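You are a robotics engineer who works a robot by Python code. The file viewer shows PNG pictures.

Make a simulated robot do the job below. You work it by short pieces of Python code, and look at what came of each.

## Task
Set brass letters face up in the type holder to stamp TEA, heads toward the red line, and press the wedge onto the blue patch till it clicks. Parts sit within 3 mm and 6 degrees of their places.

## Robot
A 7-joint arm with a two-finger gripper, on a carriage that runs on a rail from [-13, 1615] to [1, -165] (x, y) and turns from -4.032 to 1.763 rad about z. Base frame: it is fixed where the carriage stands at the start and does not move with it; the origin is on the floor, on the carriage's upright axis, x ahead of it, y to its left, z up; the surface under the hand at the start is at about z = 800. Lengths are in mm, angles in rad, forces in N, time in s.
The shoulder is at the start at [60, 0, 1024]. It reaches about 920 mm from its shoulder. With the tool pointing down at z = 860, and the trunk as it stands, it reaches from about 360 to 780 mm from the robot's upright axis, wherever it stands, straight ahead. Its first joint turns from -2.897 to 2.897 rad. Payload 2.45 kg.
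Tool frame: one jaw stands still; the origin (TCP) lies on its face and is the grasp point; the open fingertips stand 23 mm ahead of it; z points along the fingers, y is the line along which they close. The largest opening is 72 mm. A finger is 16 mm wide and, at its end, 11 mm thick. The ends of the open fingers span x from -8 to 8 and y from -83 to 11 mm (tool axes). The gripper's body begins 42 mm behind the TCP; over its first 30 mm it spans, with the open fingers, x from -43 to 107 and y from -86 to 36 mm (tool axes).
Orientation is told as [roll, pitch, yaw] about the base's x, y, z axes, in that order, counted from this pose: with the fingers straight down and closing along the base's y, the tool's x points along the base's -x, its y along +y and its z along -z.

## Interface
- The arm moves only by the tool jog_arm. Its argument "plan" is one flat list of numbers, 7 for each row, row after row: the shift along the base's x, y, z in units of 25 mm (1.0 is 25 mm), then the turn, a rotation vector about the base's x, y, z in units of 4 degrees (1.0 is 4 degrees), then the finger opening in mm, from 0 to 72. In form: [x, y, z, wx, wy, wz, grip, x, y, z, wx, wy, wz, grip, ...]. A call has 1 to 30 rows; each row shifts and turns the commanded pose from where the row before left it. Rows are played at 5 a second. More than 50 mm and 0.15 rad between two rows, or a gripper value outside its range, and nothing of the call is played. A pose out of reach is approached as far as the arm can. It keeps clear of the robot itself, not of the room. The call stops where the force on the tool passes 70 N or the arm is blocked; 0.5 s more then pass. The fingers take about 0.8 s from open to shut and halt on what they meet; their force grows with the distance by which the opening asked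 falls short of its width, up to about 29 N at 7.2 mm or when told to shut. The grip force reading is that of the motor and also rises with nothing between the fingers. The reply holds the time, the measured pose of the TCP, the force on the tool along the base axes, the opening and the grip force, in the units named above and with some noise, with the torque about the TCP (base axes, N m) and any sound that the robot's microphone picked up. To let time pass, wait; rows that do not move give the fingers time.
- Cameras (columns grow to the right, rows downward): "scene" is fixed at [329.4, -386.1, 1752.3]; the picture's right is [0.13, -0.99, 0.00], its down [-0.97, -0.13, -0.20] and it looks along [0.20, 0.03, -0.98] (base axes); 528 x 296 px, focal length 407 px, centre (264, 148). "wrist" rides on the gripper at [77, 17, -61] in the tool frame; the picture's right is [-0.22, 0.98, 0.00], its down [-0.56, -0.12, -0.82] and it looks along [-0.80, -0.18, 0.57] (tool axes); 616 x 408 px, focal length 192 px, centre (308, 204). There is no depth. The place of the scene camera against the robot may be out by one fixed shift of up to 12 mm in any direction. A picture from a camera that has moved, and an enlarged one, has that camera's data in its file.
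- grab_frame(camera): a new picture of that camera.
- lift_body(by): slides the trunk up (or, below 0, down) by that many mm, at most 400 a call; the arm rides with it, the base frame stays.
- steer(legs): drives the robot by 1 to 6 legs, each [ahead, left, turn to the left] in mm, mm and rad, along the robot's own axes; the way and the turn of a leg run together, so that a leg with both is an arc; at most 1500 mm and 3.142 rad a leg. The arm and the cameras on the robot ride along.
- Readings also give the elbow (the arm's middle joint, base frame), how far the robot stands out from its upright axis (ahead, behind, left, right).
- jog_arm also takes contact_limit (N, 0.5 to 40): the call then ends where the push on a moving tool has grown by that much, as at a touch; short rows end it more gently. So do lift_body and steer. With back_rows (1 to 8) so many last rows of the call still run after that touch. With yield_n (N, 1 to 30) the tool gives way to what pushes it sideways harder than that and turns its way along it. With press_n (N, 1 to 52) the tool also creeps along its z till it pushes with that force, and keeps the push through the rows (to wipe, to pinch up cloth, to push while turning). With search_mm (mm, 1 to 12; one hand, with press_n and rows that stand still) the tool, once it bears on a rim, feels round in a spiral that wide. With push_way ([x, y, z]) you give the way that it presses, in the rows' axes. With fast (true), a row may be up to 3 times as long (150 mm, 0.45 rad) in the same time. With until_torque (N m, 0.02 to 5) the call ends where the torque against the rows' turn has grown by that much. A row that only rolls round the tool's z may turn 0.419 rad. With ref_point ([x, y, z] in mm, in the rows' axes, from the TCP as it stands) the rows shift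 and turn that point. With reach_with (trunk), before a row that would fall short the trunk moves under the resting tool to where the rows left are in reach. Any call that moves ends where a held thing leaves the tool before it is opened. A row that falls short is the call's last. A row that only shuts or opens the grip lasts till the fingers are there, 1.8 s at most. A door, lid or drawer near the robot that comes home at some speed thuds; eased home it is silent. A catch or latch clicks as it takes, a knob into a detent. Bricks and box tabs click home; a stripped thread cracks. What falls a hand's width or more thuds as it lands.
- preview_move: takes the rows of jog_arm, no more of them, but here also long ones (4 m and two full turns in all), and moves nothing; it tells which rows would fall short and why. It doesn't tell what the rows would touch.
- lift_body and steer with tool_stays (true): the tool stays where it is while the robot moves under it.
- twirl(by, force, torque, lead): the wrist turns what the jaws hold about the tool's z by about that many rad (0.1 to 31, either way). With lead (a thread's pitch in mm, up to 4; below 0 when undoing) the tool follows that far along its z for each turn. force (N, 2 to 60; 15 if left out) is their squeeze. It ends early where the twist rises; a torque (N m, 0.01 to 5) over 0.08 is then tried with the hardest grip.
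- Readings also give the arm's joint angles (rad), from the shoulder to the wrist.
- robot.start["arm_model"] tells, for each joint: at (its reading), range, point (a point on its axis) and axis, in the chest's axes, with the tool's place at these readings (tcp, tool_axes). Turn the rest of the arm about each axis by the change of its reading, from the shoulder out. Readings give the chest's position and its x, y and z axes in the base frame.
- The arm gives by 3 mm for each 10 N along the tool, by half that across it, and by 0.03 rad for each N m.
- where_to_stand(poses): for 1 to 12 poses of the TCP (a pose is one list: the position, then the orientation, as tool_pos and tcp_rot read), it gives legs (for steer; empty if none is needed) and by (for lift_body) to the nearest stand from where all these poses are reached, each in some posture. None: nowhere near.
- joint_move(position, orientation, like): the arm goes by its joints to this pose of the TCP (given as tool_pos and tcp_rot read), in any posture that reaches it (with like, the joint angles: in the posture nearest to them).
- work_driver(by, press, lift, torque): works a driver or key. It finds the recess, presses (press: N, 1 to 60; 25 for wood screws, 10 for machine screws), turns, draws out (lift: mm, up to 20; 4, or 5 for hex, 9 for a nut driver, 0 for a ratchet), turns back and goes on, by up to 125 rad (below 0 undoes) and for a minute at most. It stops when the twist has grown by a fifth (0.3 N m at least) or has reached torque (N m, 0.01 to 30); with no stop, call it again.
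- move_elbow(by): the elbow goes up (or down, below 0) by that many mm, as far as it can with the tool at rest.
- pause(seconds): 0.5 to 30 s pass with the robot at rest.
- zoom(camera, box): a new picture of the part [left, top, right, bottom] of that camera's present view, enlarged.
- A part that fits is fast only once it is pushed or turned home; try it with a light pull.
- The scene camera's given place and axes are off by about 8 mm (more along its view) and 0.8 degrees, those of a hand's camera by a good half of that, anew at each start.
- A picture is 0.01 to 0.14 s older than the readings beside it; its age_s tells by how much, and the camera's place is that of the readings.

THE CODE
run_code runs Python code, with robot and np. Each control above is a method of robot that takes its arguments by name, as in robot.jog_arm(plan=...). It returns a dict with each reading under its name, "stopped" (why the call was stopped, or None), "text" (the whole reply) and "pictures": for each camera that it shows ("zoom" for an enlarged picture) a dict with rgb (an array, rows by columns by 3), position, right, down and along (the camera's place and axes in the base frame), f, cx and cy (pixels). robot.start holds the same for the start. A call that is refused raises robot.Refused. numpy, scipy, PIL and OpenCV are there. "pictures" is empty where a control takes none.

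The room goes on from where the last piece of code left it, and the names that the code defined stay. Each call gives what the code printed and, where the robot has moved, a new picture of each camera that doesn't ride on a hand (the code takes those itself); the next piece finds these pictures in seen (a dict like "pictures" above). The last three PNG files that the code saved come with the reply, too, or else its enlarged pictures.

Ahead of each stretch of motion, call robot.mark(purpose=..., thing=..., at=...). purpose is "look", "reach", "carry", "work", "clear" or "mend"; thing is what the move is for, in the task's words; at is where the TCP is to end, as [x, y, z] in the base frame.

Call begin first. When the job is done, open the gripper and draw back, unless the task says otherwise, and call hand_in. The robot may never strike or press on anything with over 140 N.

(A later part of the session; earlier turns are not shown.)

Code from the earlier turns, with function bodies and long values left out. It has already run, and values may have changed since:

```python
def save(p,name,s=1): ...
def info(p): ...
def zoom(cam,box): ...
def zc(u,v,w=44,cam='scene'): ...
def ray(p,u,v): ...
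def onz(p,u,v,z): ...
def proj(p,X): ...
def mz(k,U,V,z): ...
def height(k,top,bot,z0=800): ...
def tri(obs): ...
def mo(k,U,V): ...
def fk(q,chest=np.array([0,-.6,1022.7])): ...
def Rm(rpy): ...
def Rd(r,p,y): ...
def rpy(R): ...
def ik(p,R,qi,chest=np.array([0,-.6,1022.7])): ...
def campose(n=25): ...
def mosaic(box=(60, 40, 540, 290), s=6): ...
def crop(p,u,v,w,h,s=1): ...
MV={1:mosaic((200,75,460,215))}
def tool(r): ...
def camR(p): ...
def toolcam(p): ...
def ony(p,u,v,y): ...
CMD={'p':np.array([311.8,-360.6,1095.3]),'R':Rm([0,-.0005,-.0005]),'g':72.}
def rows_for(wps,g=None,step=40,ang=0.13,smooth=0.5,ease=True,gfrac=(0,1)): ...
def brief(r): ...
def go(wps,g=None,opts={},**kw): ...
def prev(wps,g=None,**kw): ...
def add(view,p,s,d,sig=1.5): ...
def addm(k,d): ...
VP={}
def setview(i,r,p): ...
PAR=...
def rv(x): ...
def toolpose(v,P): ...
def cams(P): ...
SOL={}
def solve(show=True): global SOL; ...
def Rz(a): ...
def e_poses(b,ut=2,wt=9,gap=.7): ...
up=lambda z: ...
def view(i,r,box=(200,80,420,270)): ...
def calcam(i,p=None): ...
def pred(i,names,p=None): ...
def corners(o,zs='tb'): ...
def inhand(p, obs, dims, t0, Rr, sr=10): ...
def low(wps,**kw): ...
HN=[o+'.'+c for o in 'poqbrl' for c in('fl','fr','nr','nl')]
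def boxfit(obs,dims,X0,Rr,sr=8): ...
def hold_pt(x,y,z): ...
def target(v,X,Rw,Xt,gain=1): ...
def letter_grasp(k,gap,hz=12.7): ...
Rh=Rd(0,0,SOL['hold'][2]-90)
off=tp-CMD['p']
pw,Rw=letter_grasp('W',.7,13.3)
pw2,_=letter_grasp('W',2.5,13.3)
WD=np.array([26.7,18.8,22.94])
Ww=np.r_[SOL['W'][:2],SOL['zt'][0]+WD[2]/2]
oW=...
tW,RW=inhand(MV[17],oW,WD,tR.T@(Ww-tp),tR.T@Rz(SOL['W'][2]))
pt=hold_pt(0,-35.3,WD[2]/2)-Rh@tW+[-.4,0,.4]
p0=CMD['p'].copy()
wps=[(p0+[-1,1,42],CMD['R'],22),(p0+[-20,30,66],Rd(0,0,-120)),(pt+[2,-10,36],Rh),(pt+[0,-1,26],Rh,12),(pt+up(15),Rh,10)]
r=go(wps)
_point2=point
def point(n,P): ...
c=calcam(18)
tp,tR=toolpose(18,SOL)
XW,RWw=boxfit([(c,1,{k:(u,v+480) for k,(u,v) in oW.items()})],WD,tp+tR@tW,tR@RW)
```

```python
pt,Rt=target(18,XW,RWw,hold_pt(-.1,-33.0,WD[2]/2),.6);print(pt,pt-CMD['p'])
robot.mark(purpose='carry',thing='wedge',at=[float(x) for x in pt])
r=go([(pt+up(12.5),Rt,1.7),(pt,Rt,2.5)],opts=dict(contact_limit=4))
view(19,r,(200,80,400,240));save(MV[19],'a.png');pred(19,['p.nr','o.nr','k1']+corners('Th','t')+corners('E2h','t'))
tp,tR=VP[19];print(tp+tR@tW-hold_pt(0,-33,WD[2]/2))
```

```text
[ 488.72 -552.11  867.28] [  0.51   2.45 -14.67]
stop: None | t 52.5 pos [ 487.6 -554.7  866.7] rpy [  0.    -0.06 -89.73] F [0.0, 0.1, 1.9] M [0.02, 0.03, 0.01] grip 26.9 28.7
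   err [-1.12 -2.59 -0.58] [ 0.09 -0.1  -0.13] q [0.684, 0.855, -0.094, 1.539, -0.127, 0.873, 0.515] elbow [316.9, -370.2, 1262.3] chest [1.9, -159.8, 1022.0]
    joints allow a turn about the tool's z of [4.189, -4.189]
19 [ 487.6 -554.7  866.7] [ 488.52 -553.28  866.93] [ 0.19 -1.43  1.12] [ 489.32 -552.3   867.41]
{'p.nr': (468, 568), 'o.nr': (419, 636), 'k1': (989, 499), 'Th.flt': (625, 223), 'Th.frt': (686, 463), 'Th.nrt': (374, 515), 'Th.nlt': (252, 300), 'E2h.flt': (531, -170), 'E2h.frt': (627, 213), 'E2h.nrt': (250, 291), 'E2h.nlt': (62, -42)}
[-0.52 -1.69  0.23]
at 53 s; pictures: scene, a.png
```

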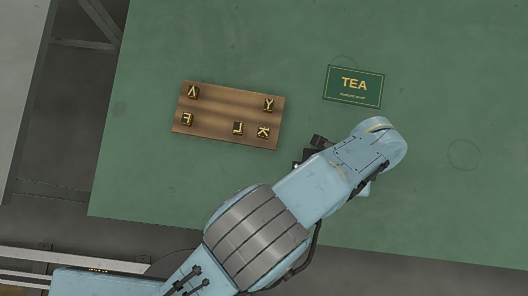

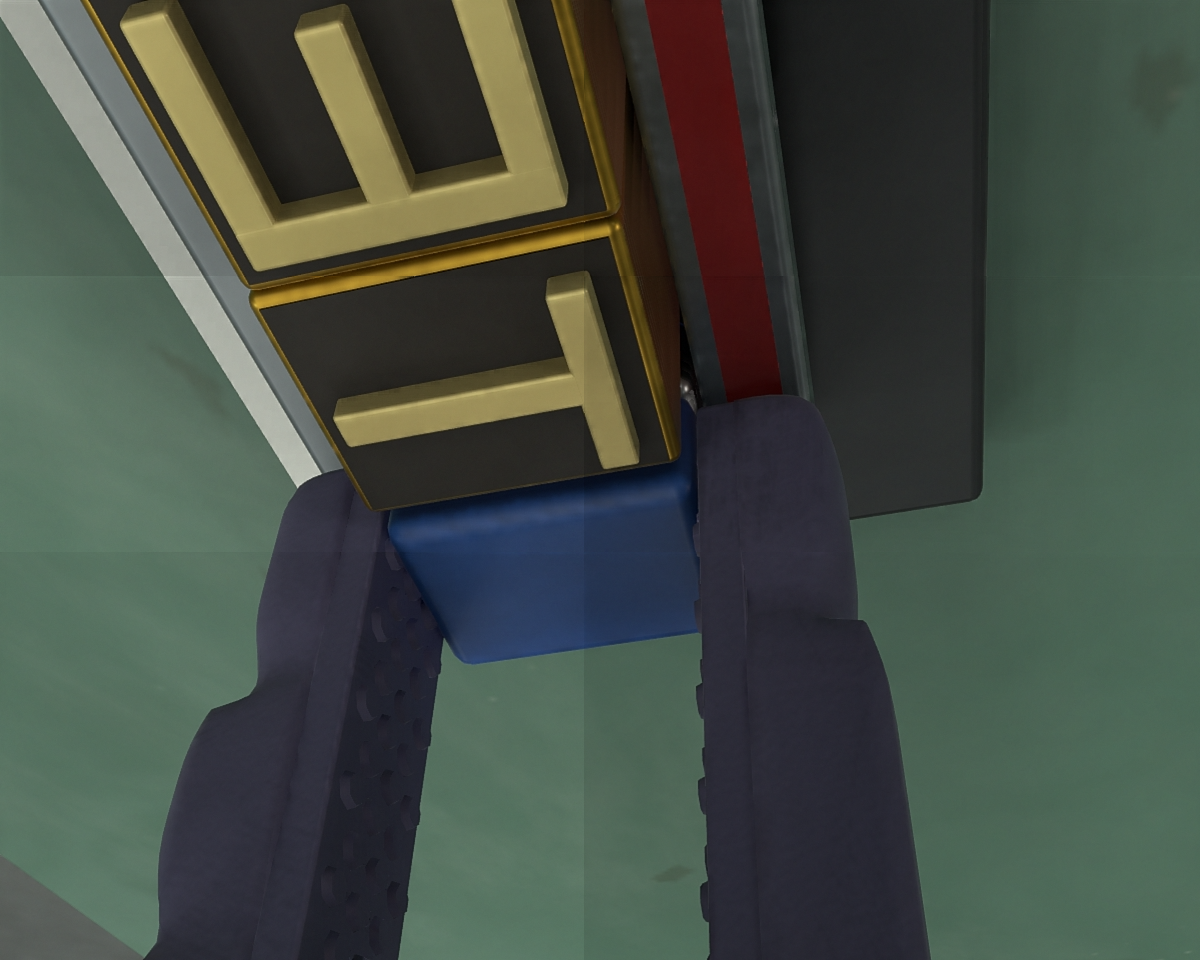

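```python
robot.mark(purpose='work',thing='wedge',at=[float(x) for x in tp-up(1)])
r=robot.jog_arm(plan=[0,0,0,0,0,0,0]*5,press_n=22);print(r['text'])
view(20,r,(200,80,400,240));save(MV[20],'a.png')
```

```text
time_s: 53.7
tool_pos: [488.6, -552.9, 867.0]
tcp_rot: [-0.002, -0.002, -1.566]
ft_force: [-1.4, 2.3, 21.8]
mean force: [-1.18, 1.38, 16.14]
ft_torque: [0.14, 0.26, 0.0]
grip_width: 26.9
grip_force: 29.0
joint angles: [0.681, 0.862, -0.096, 1.536, -0.127, 0.874, 0.515]
elbow: [319.9, -373.4, 1256.9]
joints allow a turn about the tool's z of: [4.189, -4.189]
trunk travel left (down, up): [-506.0, 84.0]
robot x, y, heading: [0.1, -157.7, 0.0]
stands out: [551.0, 228.0, 1986.0, 453.0]
chest position: [1.2, -159.0, 1022.4]
chest axes: [[1.0, -0.0014, 0.001], [0.0014, 1.0, -0.0008], [-0.001, 0.0008, 1.0]]
heard: snap
20 [ 488.6 -552.9  867. ] [ 488.32 -552.92  866.51] [-0.21 -0.66  0.9 ] [ 489.11 -550.89  864.55]
at 54 s; pictures: scene, a.png
```

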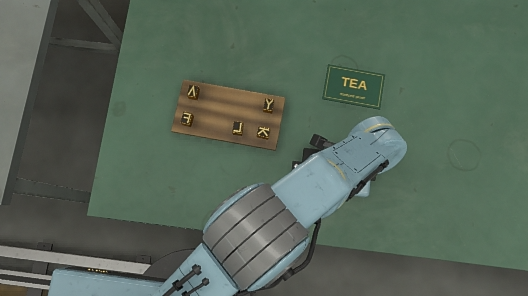

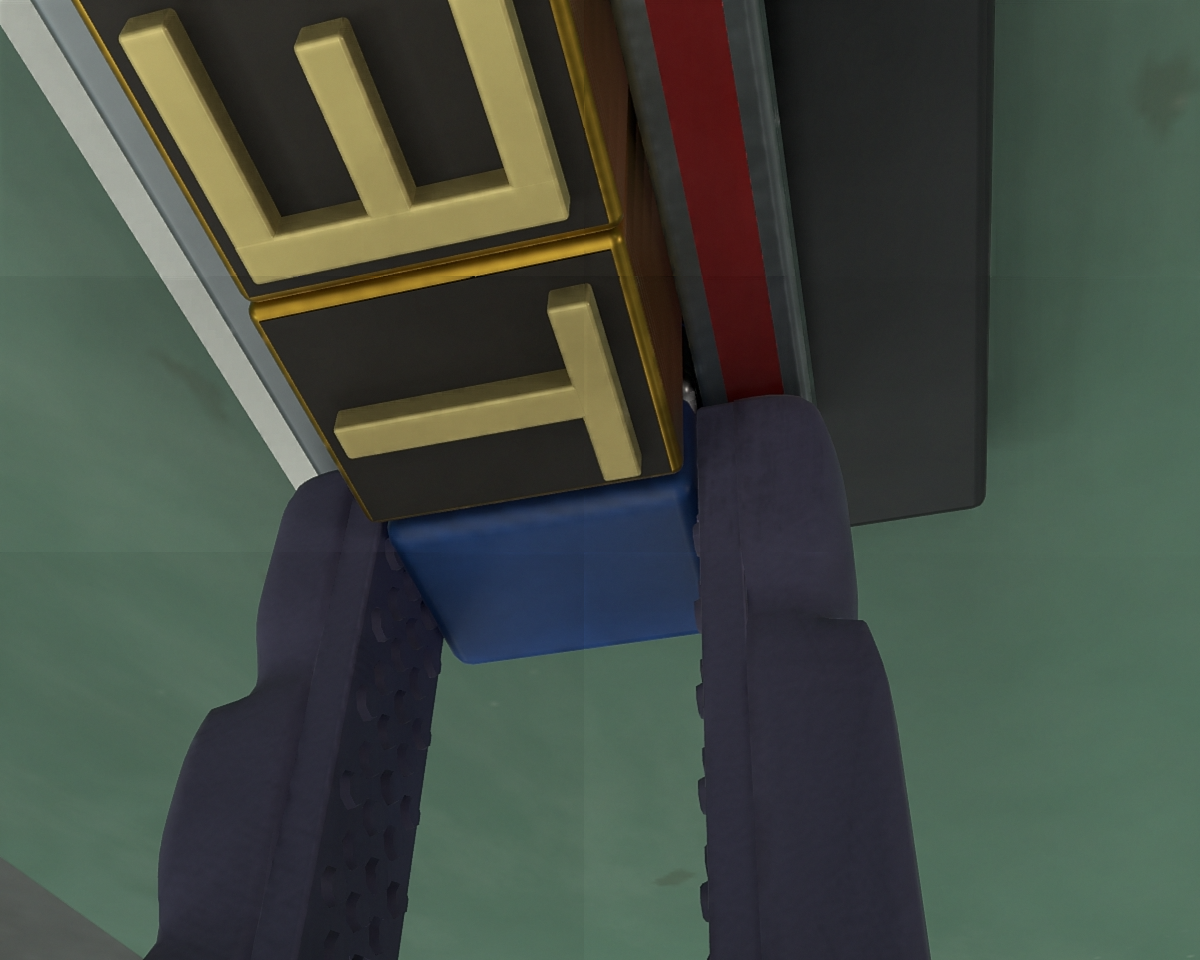

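```python
robot.mark(purpose='work',thing='wedge',at=[488.4,-553,867.3])
r=robot.jog_arm(plan=[0,0,.1,0,0,0,0]*2);brief(r)
F=r['ft_force'][2]
if F>-1.5:
    k=max((21.8-F)/5,2.3);d=(F+3.5)/k;print(k,d)
    r=robot.jog_arm(plan=[0,0,d/50,0,0,0,0]*2+[0,0,0,0,0,0,0]*2);brief(r)
view(21,r,(200,80,400,240));save(MV[21],'a.png')
```

```text
stop: None | t 54.3 pos [ 488.6 -552.9  867. ] rpy [ -0.11  -0.11 -89.73] F [-0.5, 0.6, 10.7] M [0.04, 0.15, -0.03] grip 26.9 29.2
   err [-0.12 -0.79 -0.28] [ 0.03  0.02 -0.13] q [0.681, 0.859, -0.098, 1.538, -0.126, 0.873, 0.515] elbow [316.6, -372.8, 1259.5] chest [1.7, -159.5, 1022.2]
    joints allow a turn about the tool's z of [4.189, -4.189]
2.3 6.173913043478261
stop: None | t 55.2 pos [ 488.5 -552.9  867. ] rpy [  0.    -0.06 -89.73] F [0.0, -0.9, -3.3] M [-0.03, 0.02, -0.02] grip 26.9 28.3
   err [-0.22 -0.79 -0.28] [ 0.09 -0.1  -0.13] q [0.682, 0.857, -0.096, 1.541, -0.124, 0.871, 0.513] elbow [317.6, -372.1, 1260.3] chest [1.9, -160.2, 1022.8]
    mean force [0.17, -0.62, -2.88]
    joints allow a turn about the tool's z of [4.189, -4.189]
21 [ 488.5 -552.9  867. ] [ 488.23 -552.96  866.6 ] [ 0.45 -0.6   0.63] [ 489.03 -551.9   866.61]
at 55 s; pictures: scene, a.png
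```

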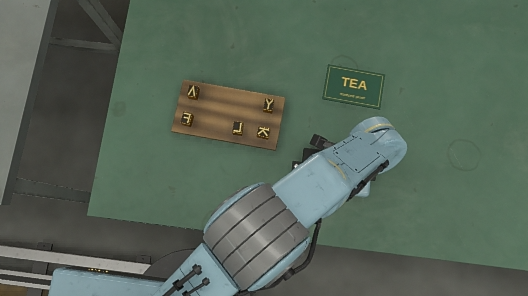

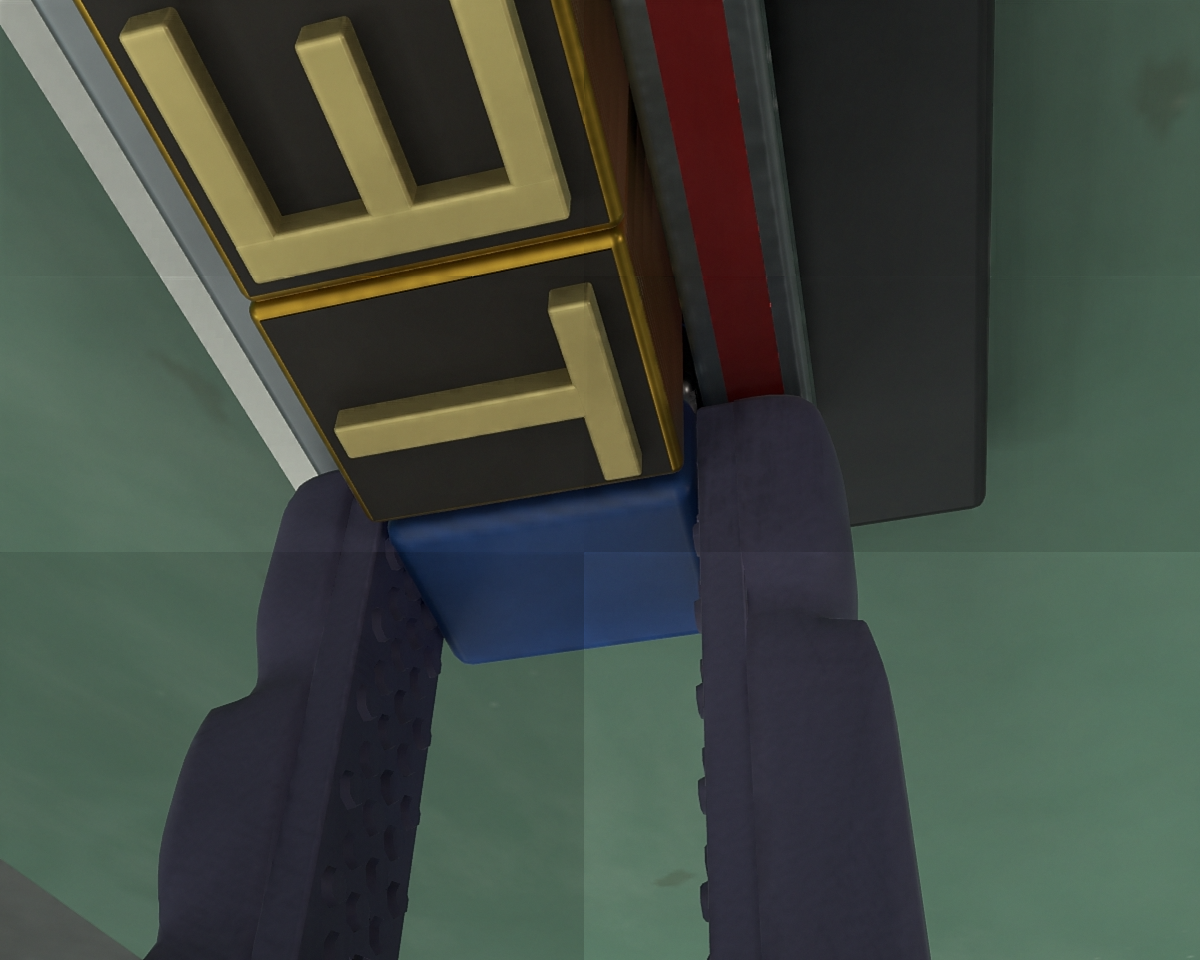

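```python
CMD['p']=np.array([488.6,-552.8,868.])
end=[410.,-390,980]
robot.mark(purpose='clear',thing='wedge',at=end)
r=robot.jog_arm(plan=[0,0,0,0,0,0,45]);CMD['g']=45
p0=CMD['p'].copy()
r=go([(p0+[1.5,0,3],CMD['R'],4),(p0+[2,0,40],CMD['R'],20),(end,CMD['R'])],g=60)
SF=zc(334,168,88);save(SF,'a.png',2)
view(22,r,(280,60,440,190));save(MV[22],'b.png',1.3)
pred(22,corners('Ah','t')+corners('E2h','t')+corners('Th','t'))
```

```text
stop: None | t 58.3 pos [ 410.1 -387.8  980.2] rpy [  0.    -0.11 -89.73] F [0.2, -0.1, -0.7] M [-0.01, -0.03, -0.04] grip 60.3 0.1
   err [0.1 2.2 0.2] [ 0.03 -0.1  -0.13] q [0.461, 0.368, -0.147, 2.089, -0.129, 0.798, 0.7] elbow [223.8, -245.6, 1389.9] chest [1.9, -160.2, 1022.9]
    joints allow a turn about the tool's z of [4.538, -4.538]
22 [ 410.1 -387.8  980.2] [ 409.2  -390.24  979.09] [-0.93 -1.12 -0.1 ] [ 409.93 -389.11  980.66]
{'Ah.flt': (690, 509), 'Ah.frt': (675, 590), 'Ah.nrt': (541, 611), 'Ah.nlt': (545, 533), 'E2h.flt': (674, 593), 'E2h.frt': (662, 663), 'E2h.nrt': (536, 681), 'E2h.nlt': (540, 613), 'Th.flt': (660, 666), 'Th.frt': (649, 727), 'Th.nrt': (532, 743), 'Th.nlt': (535, 683)}
at 58 s; pictures: scene, a.png, b.png
```

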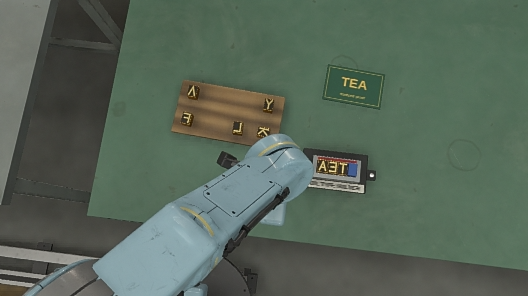

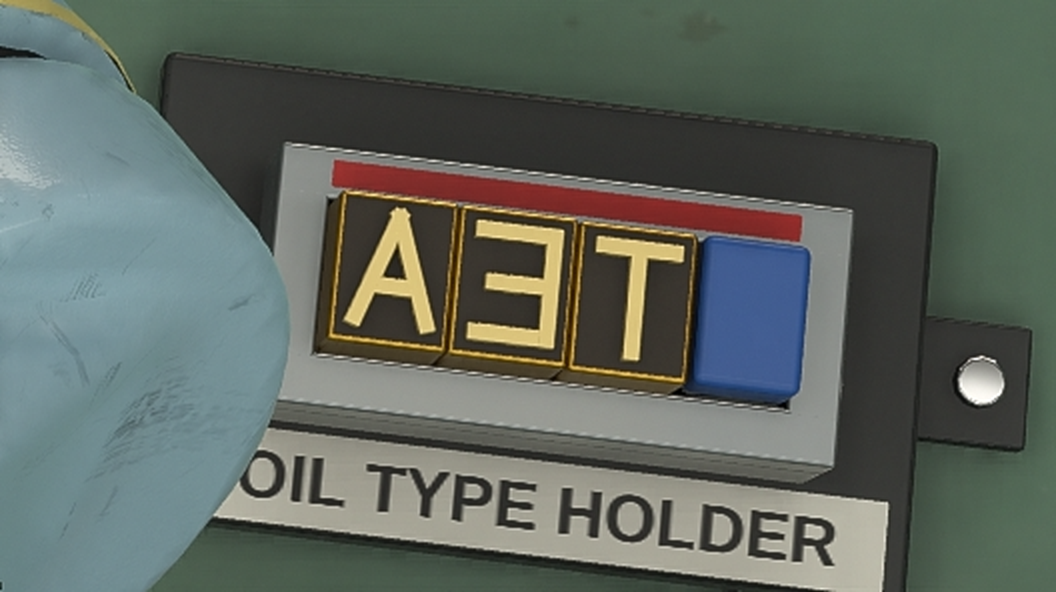

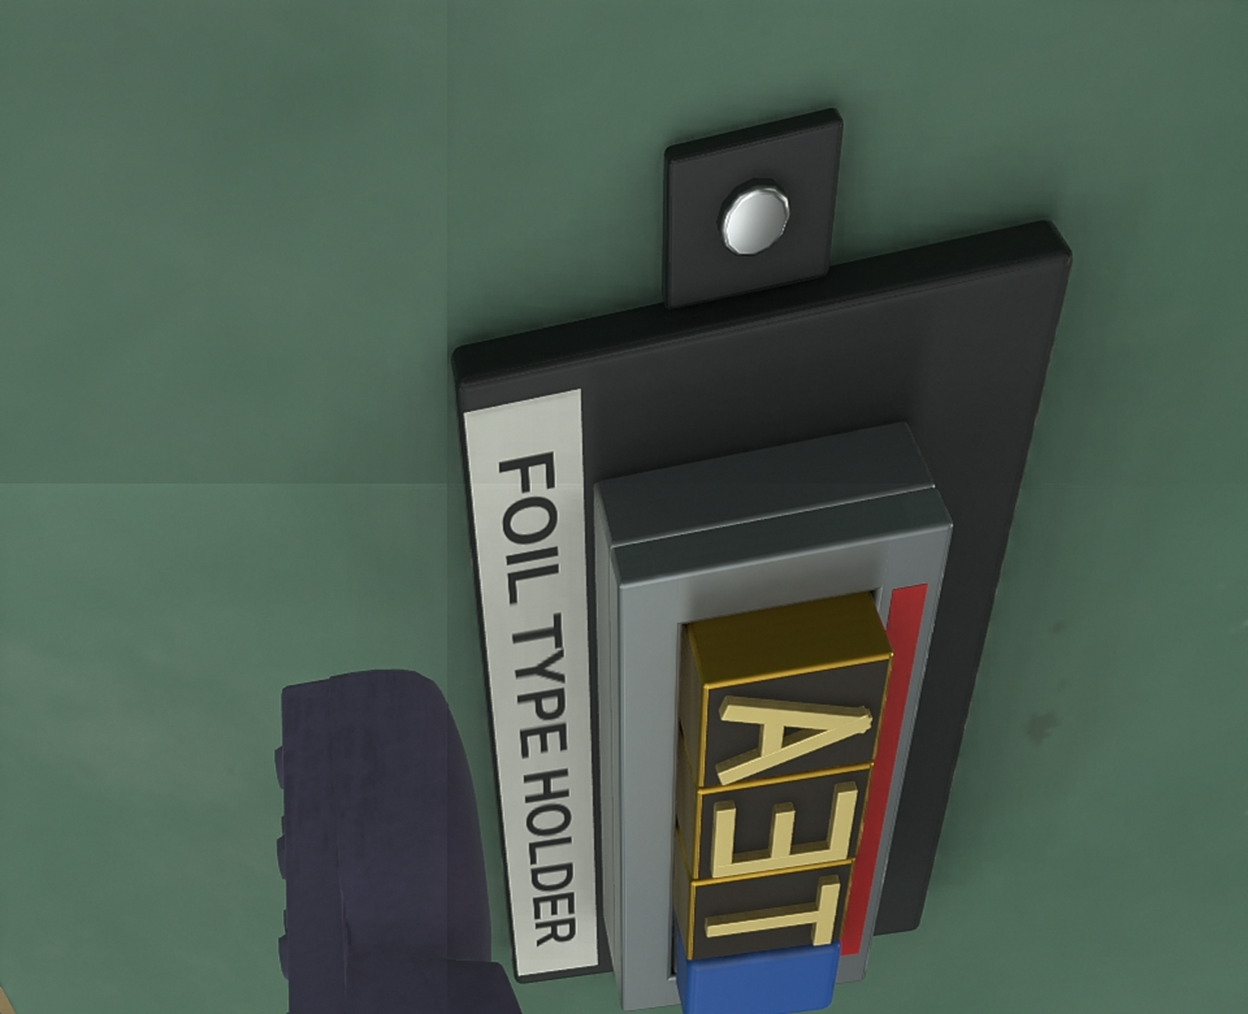

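Request:
hand_in()

```text
Handed in.
```

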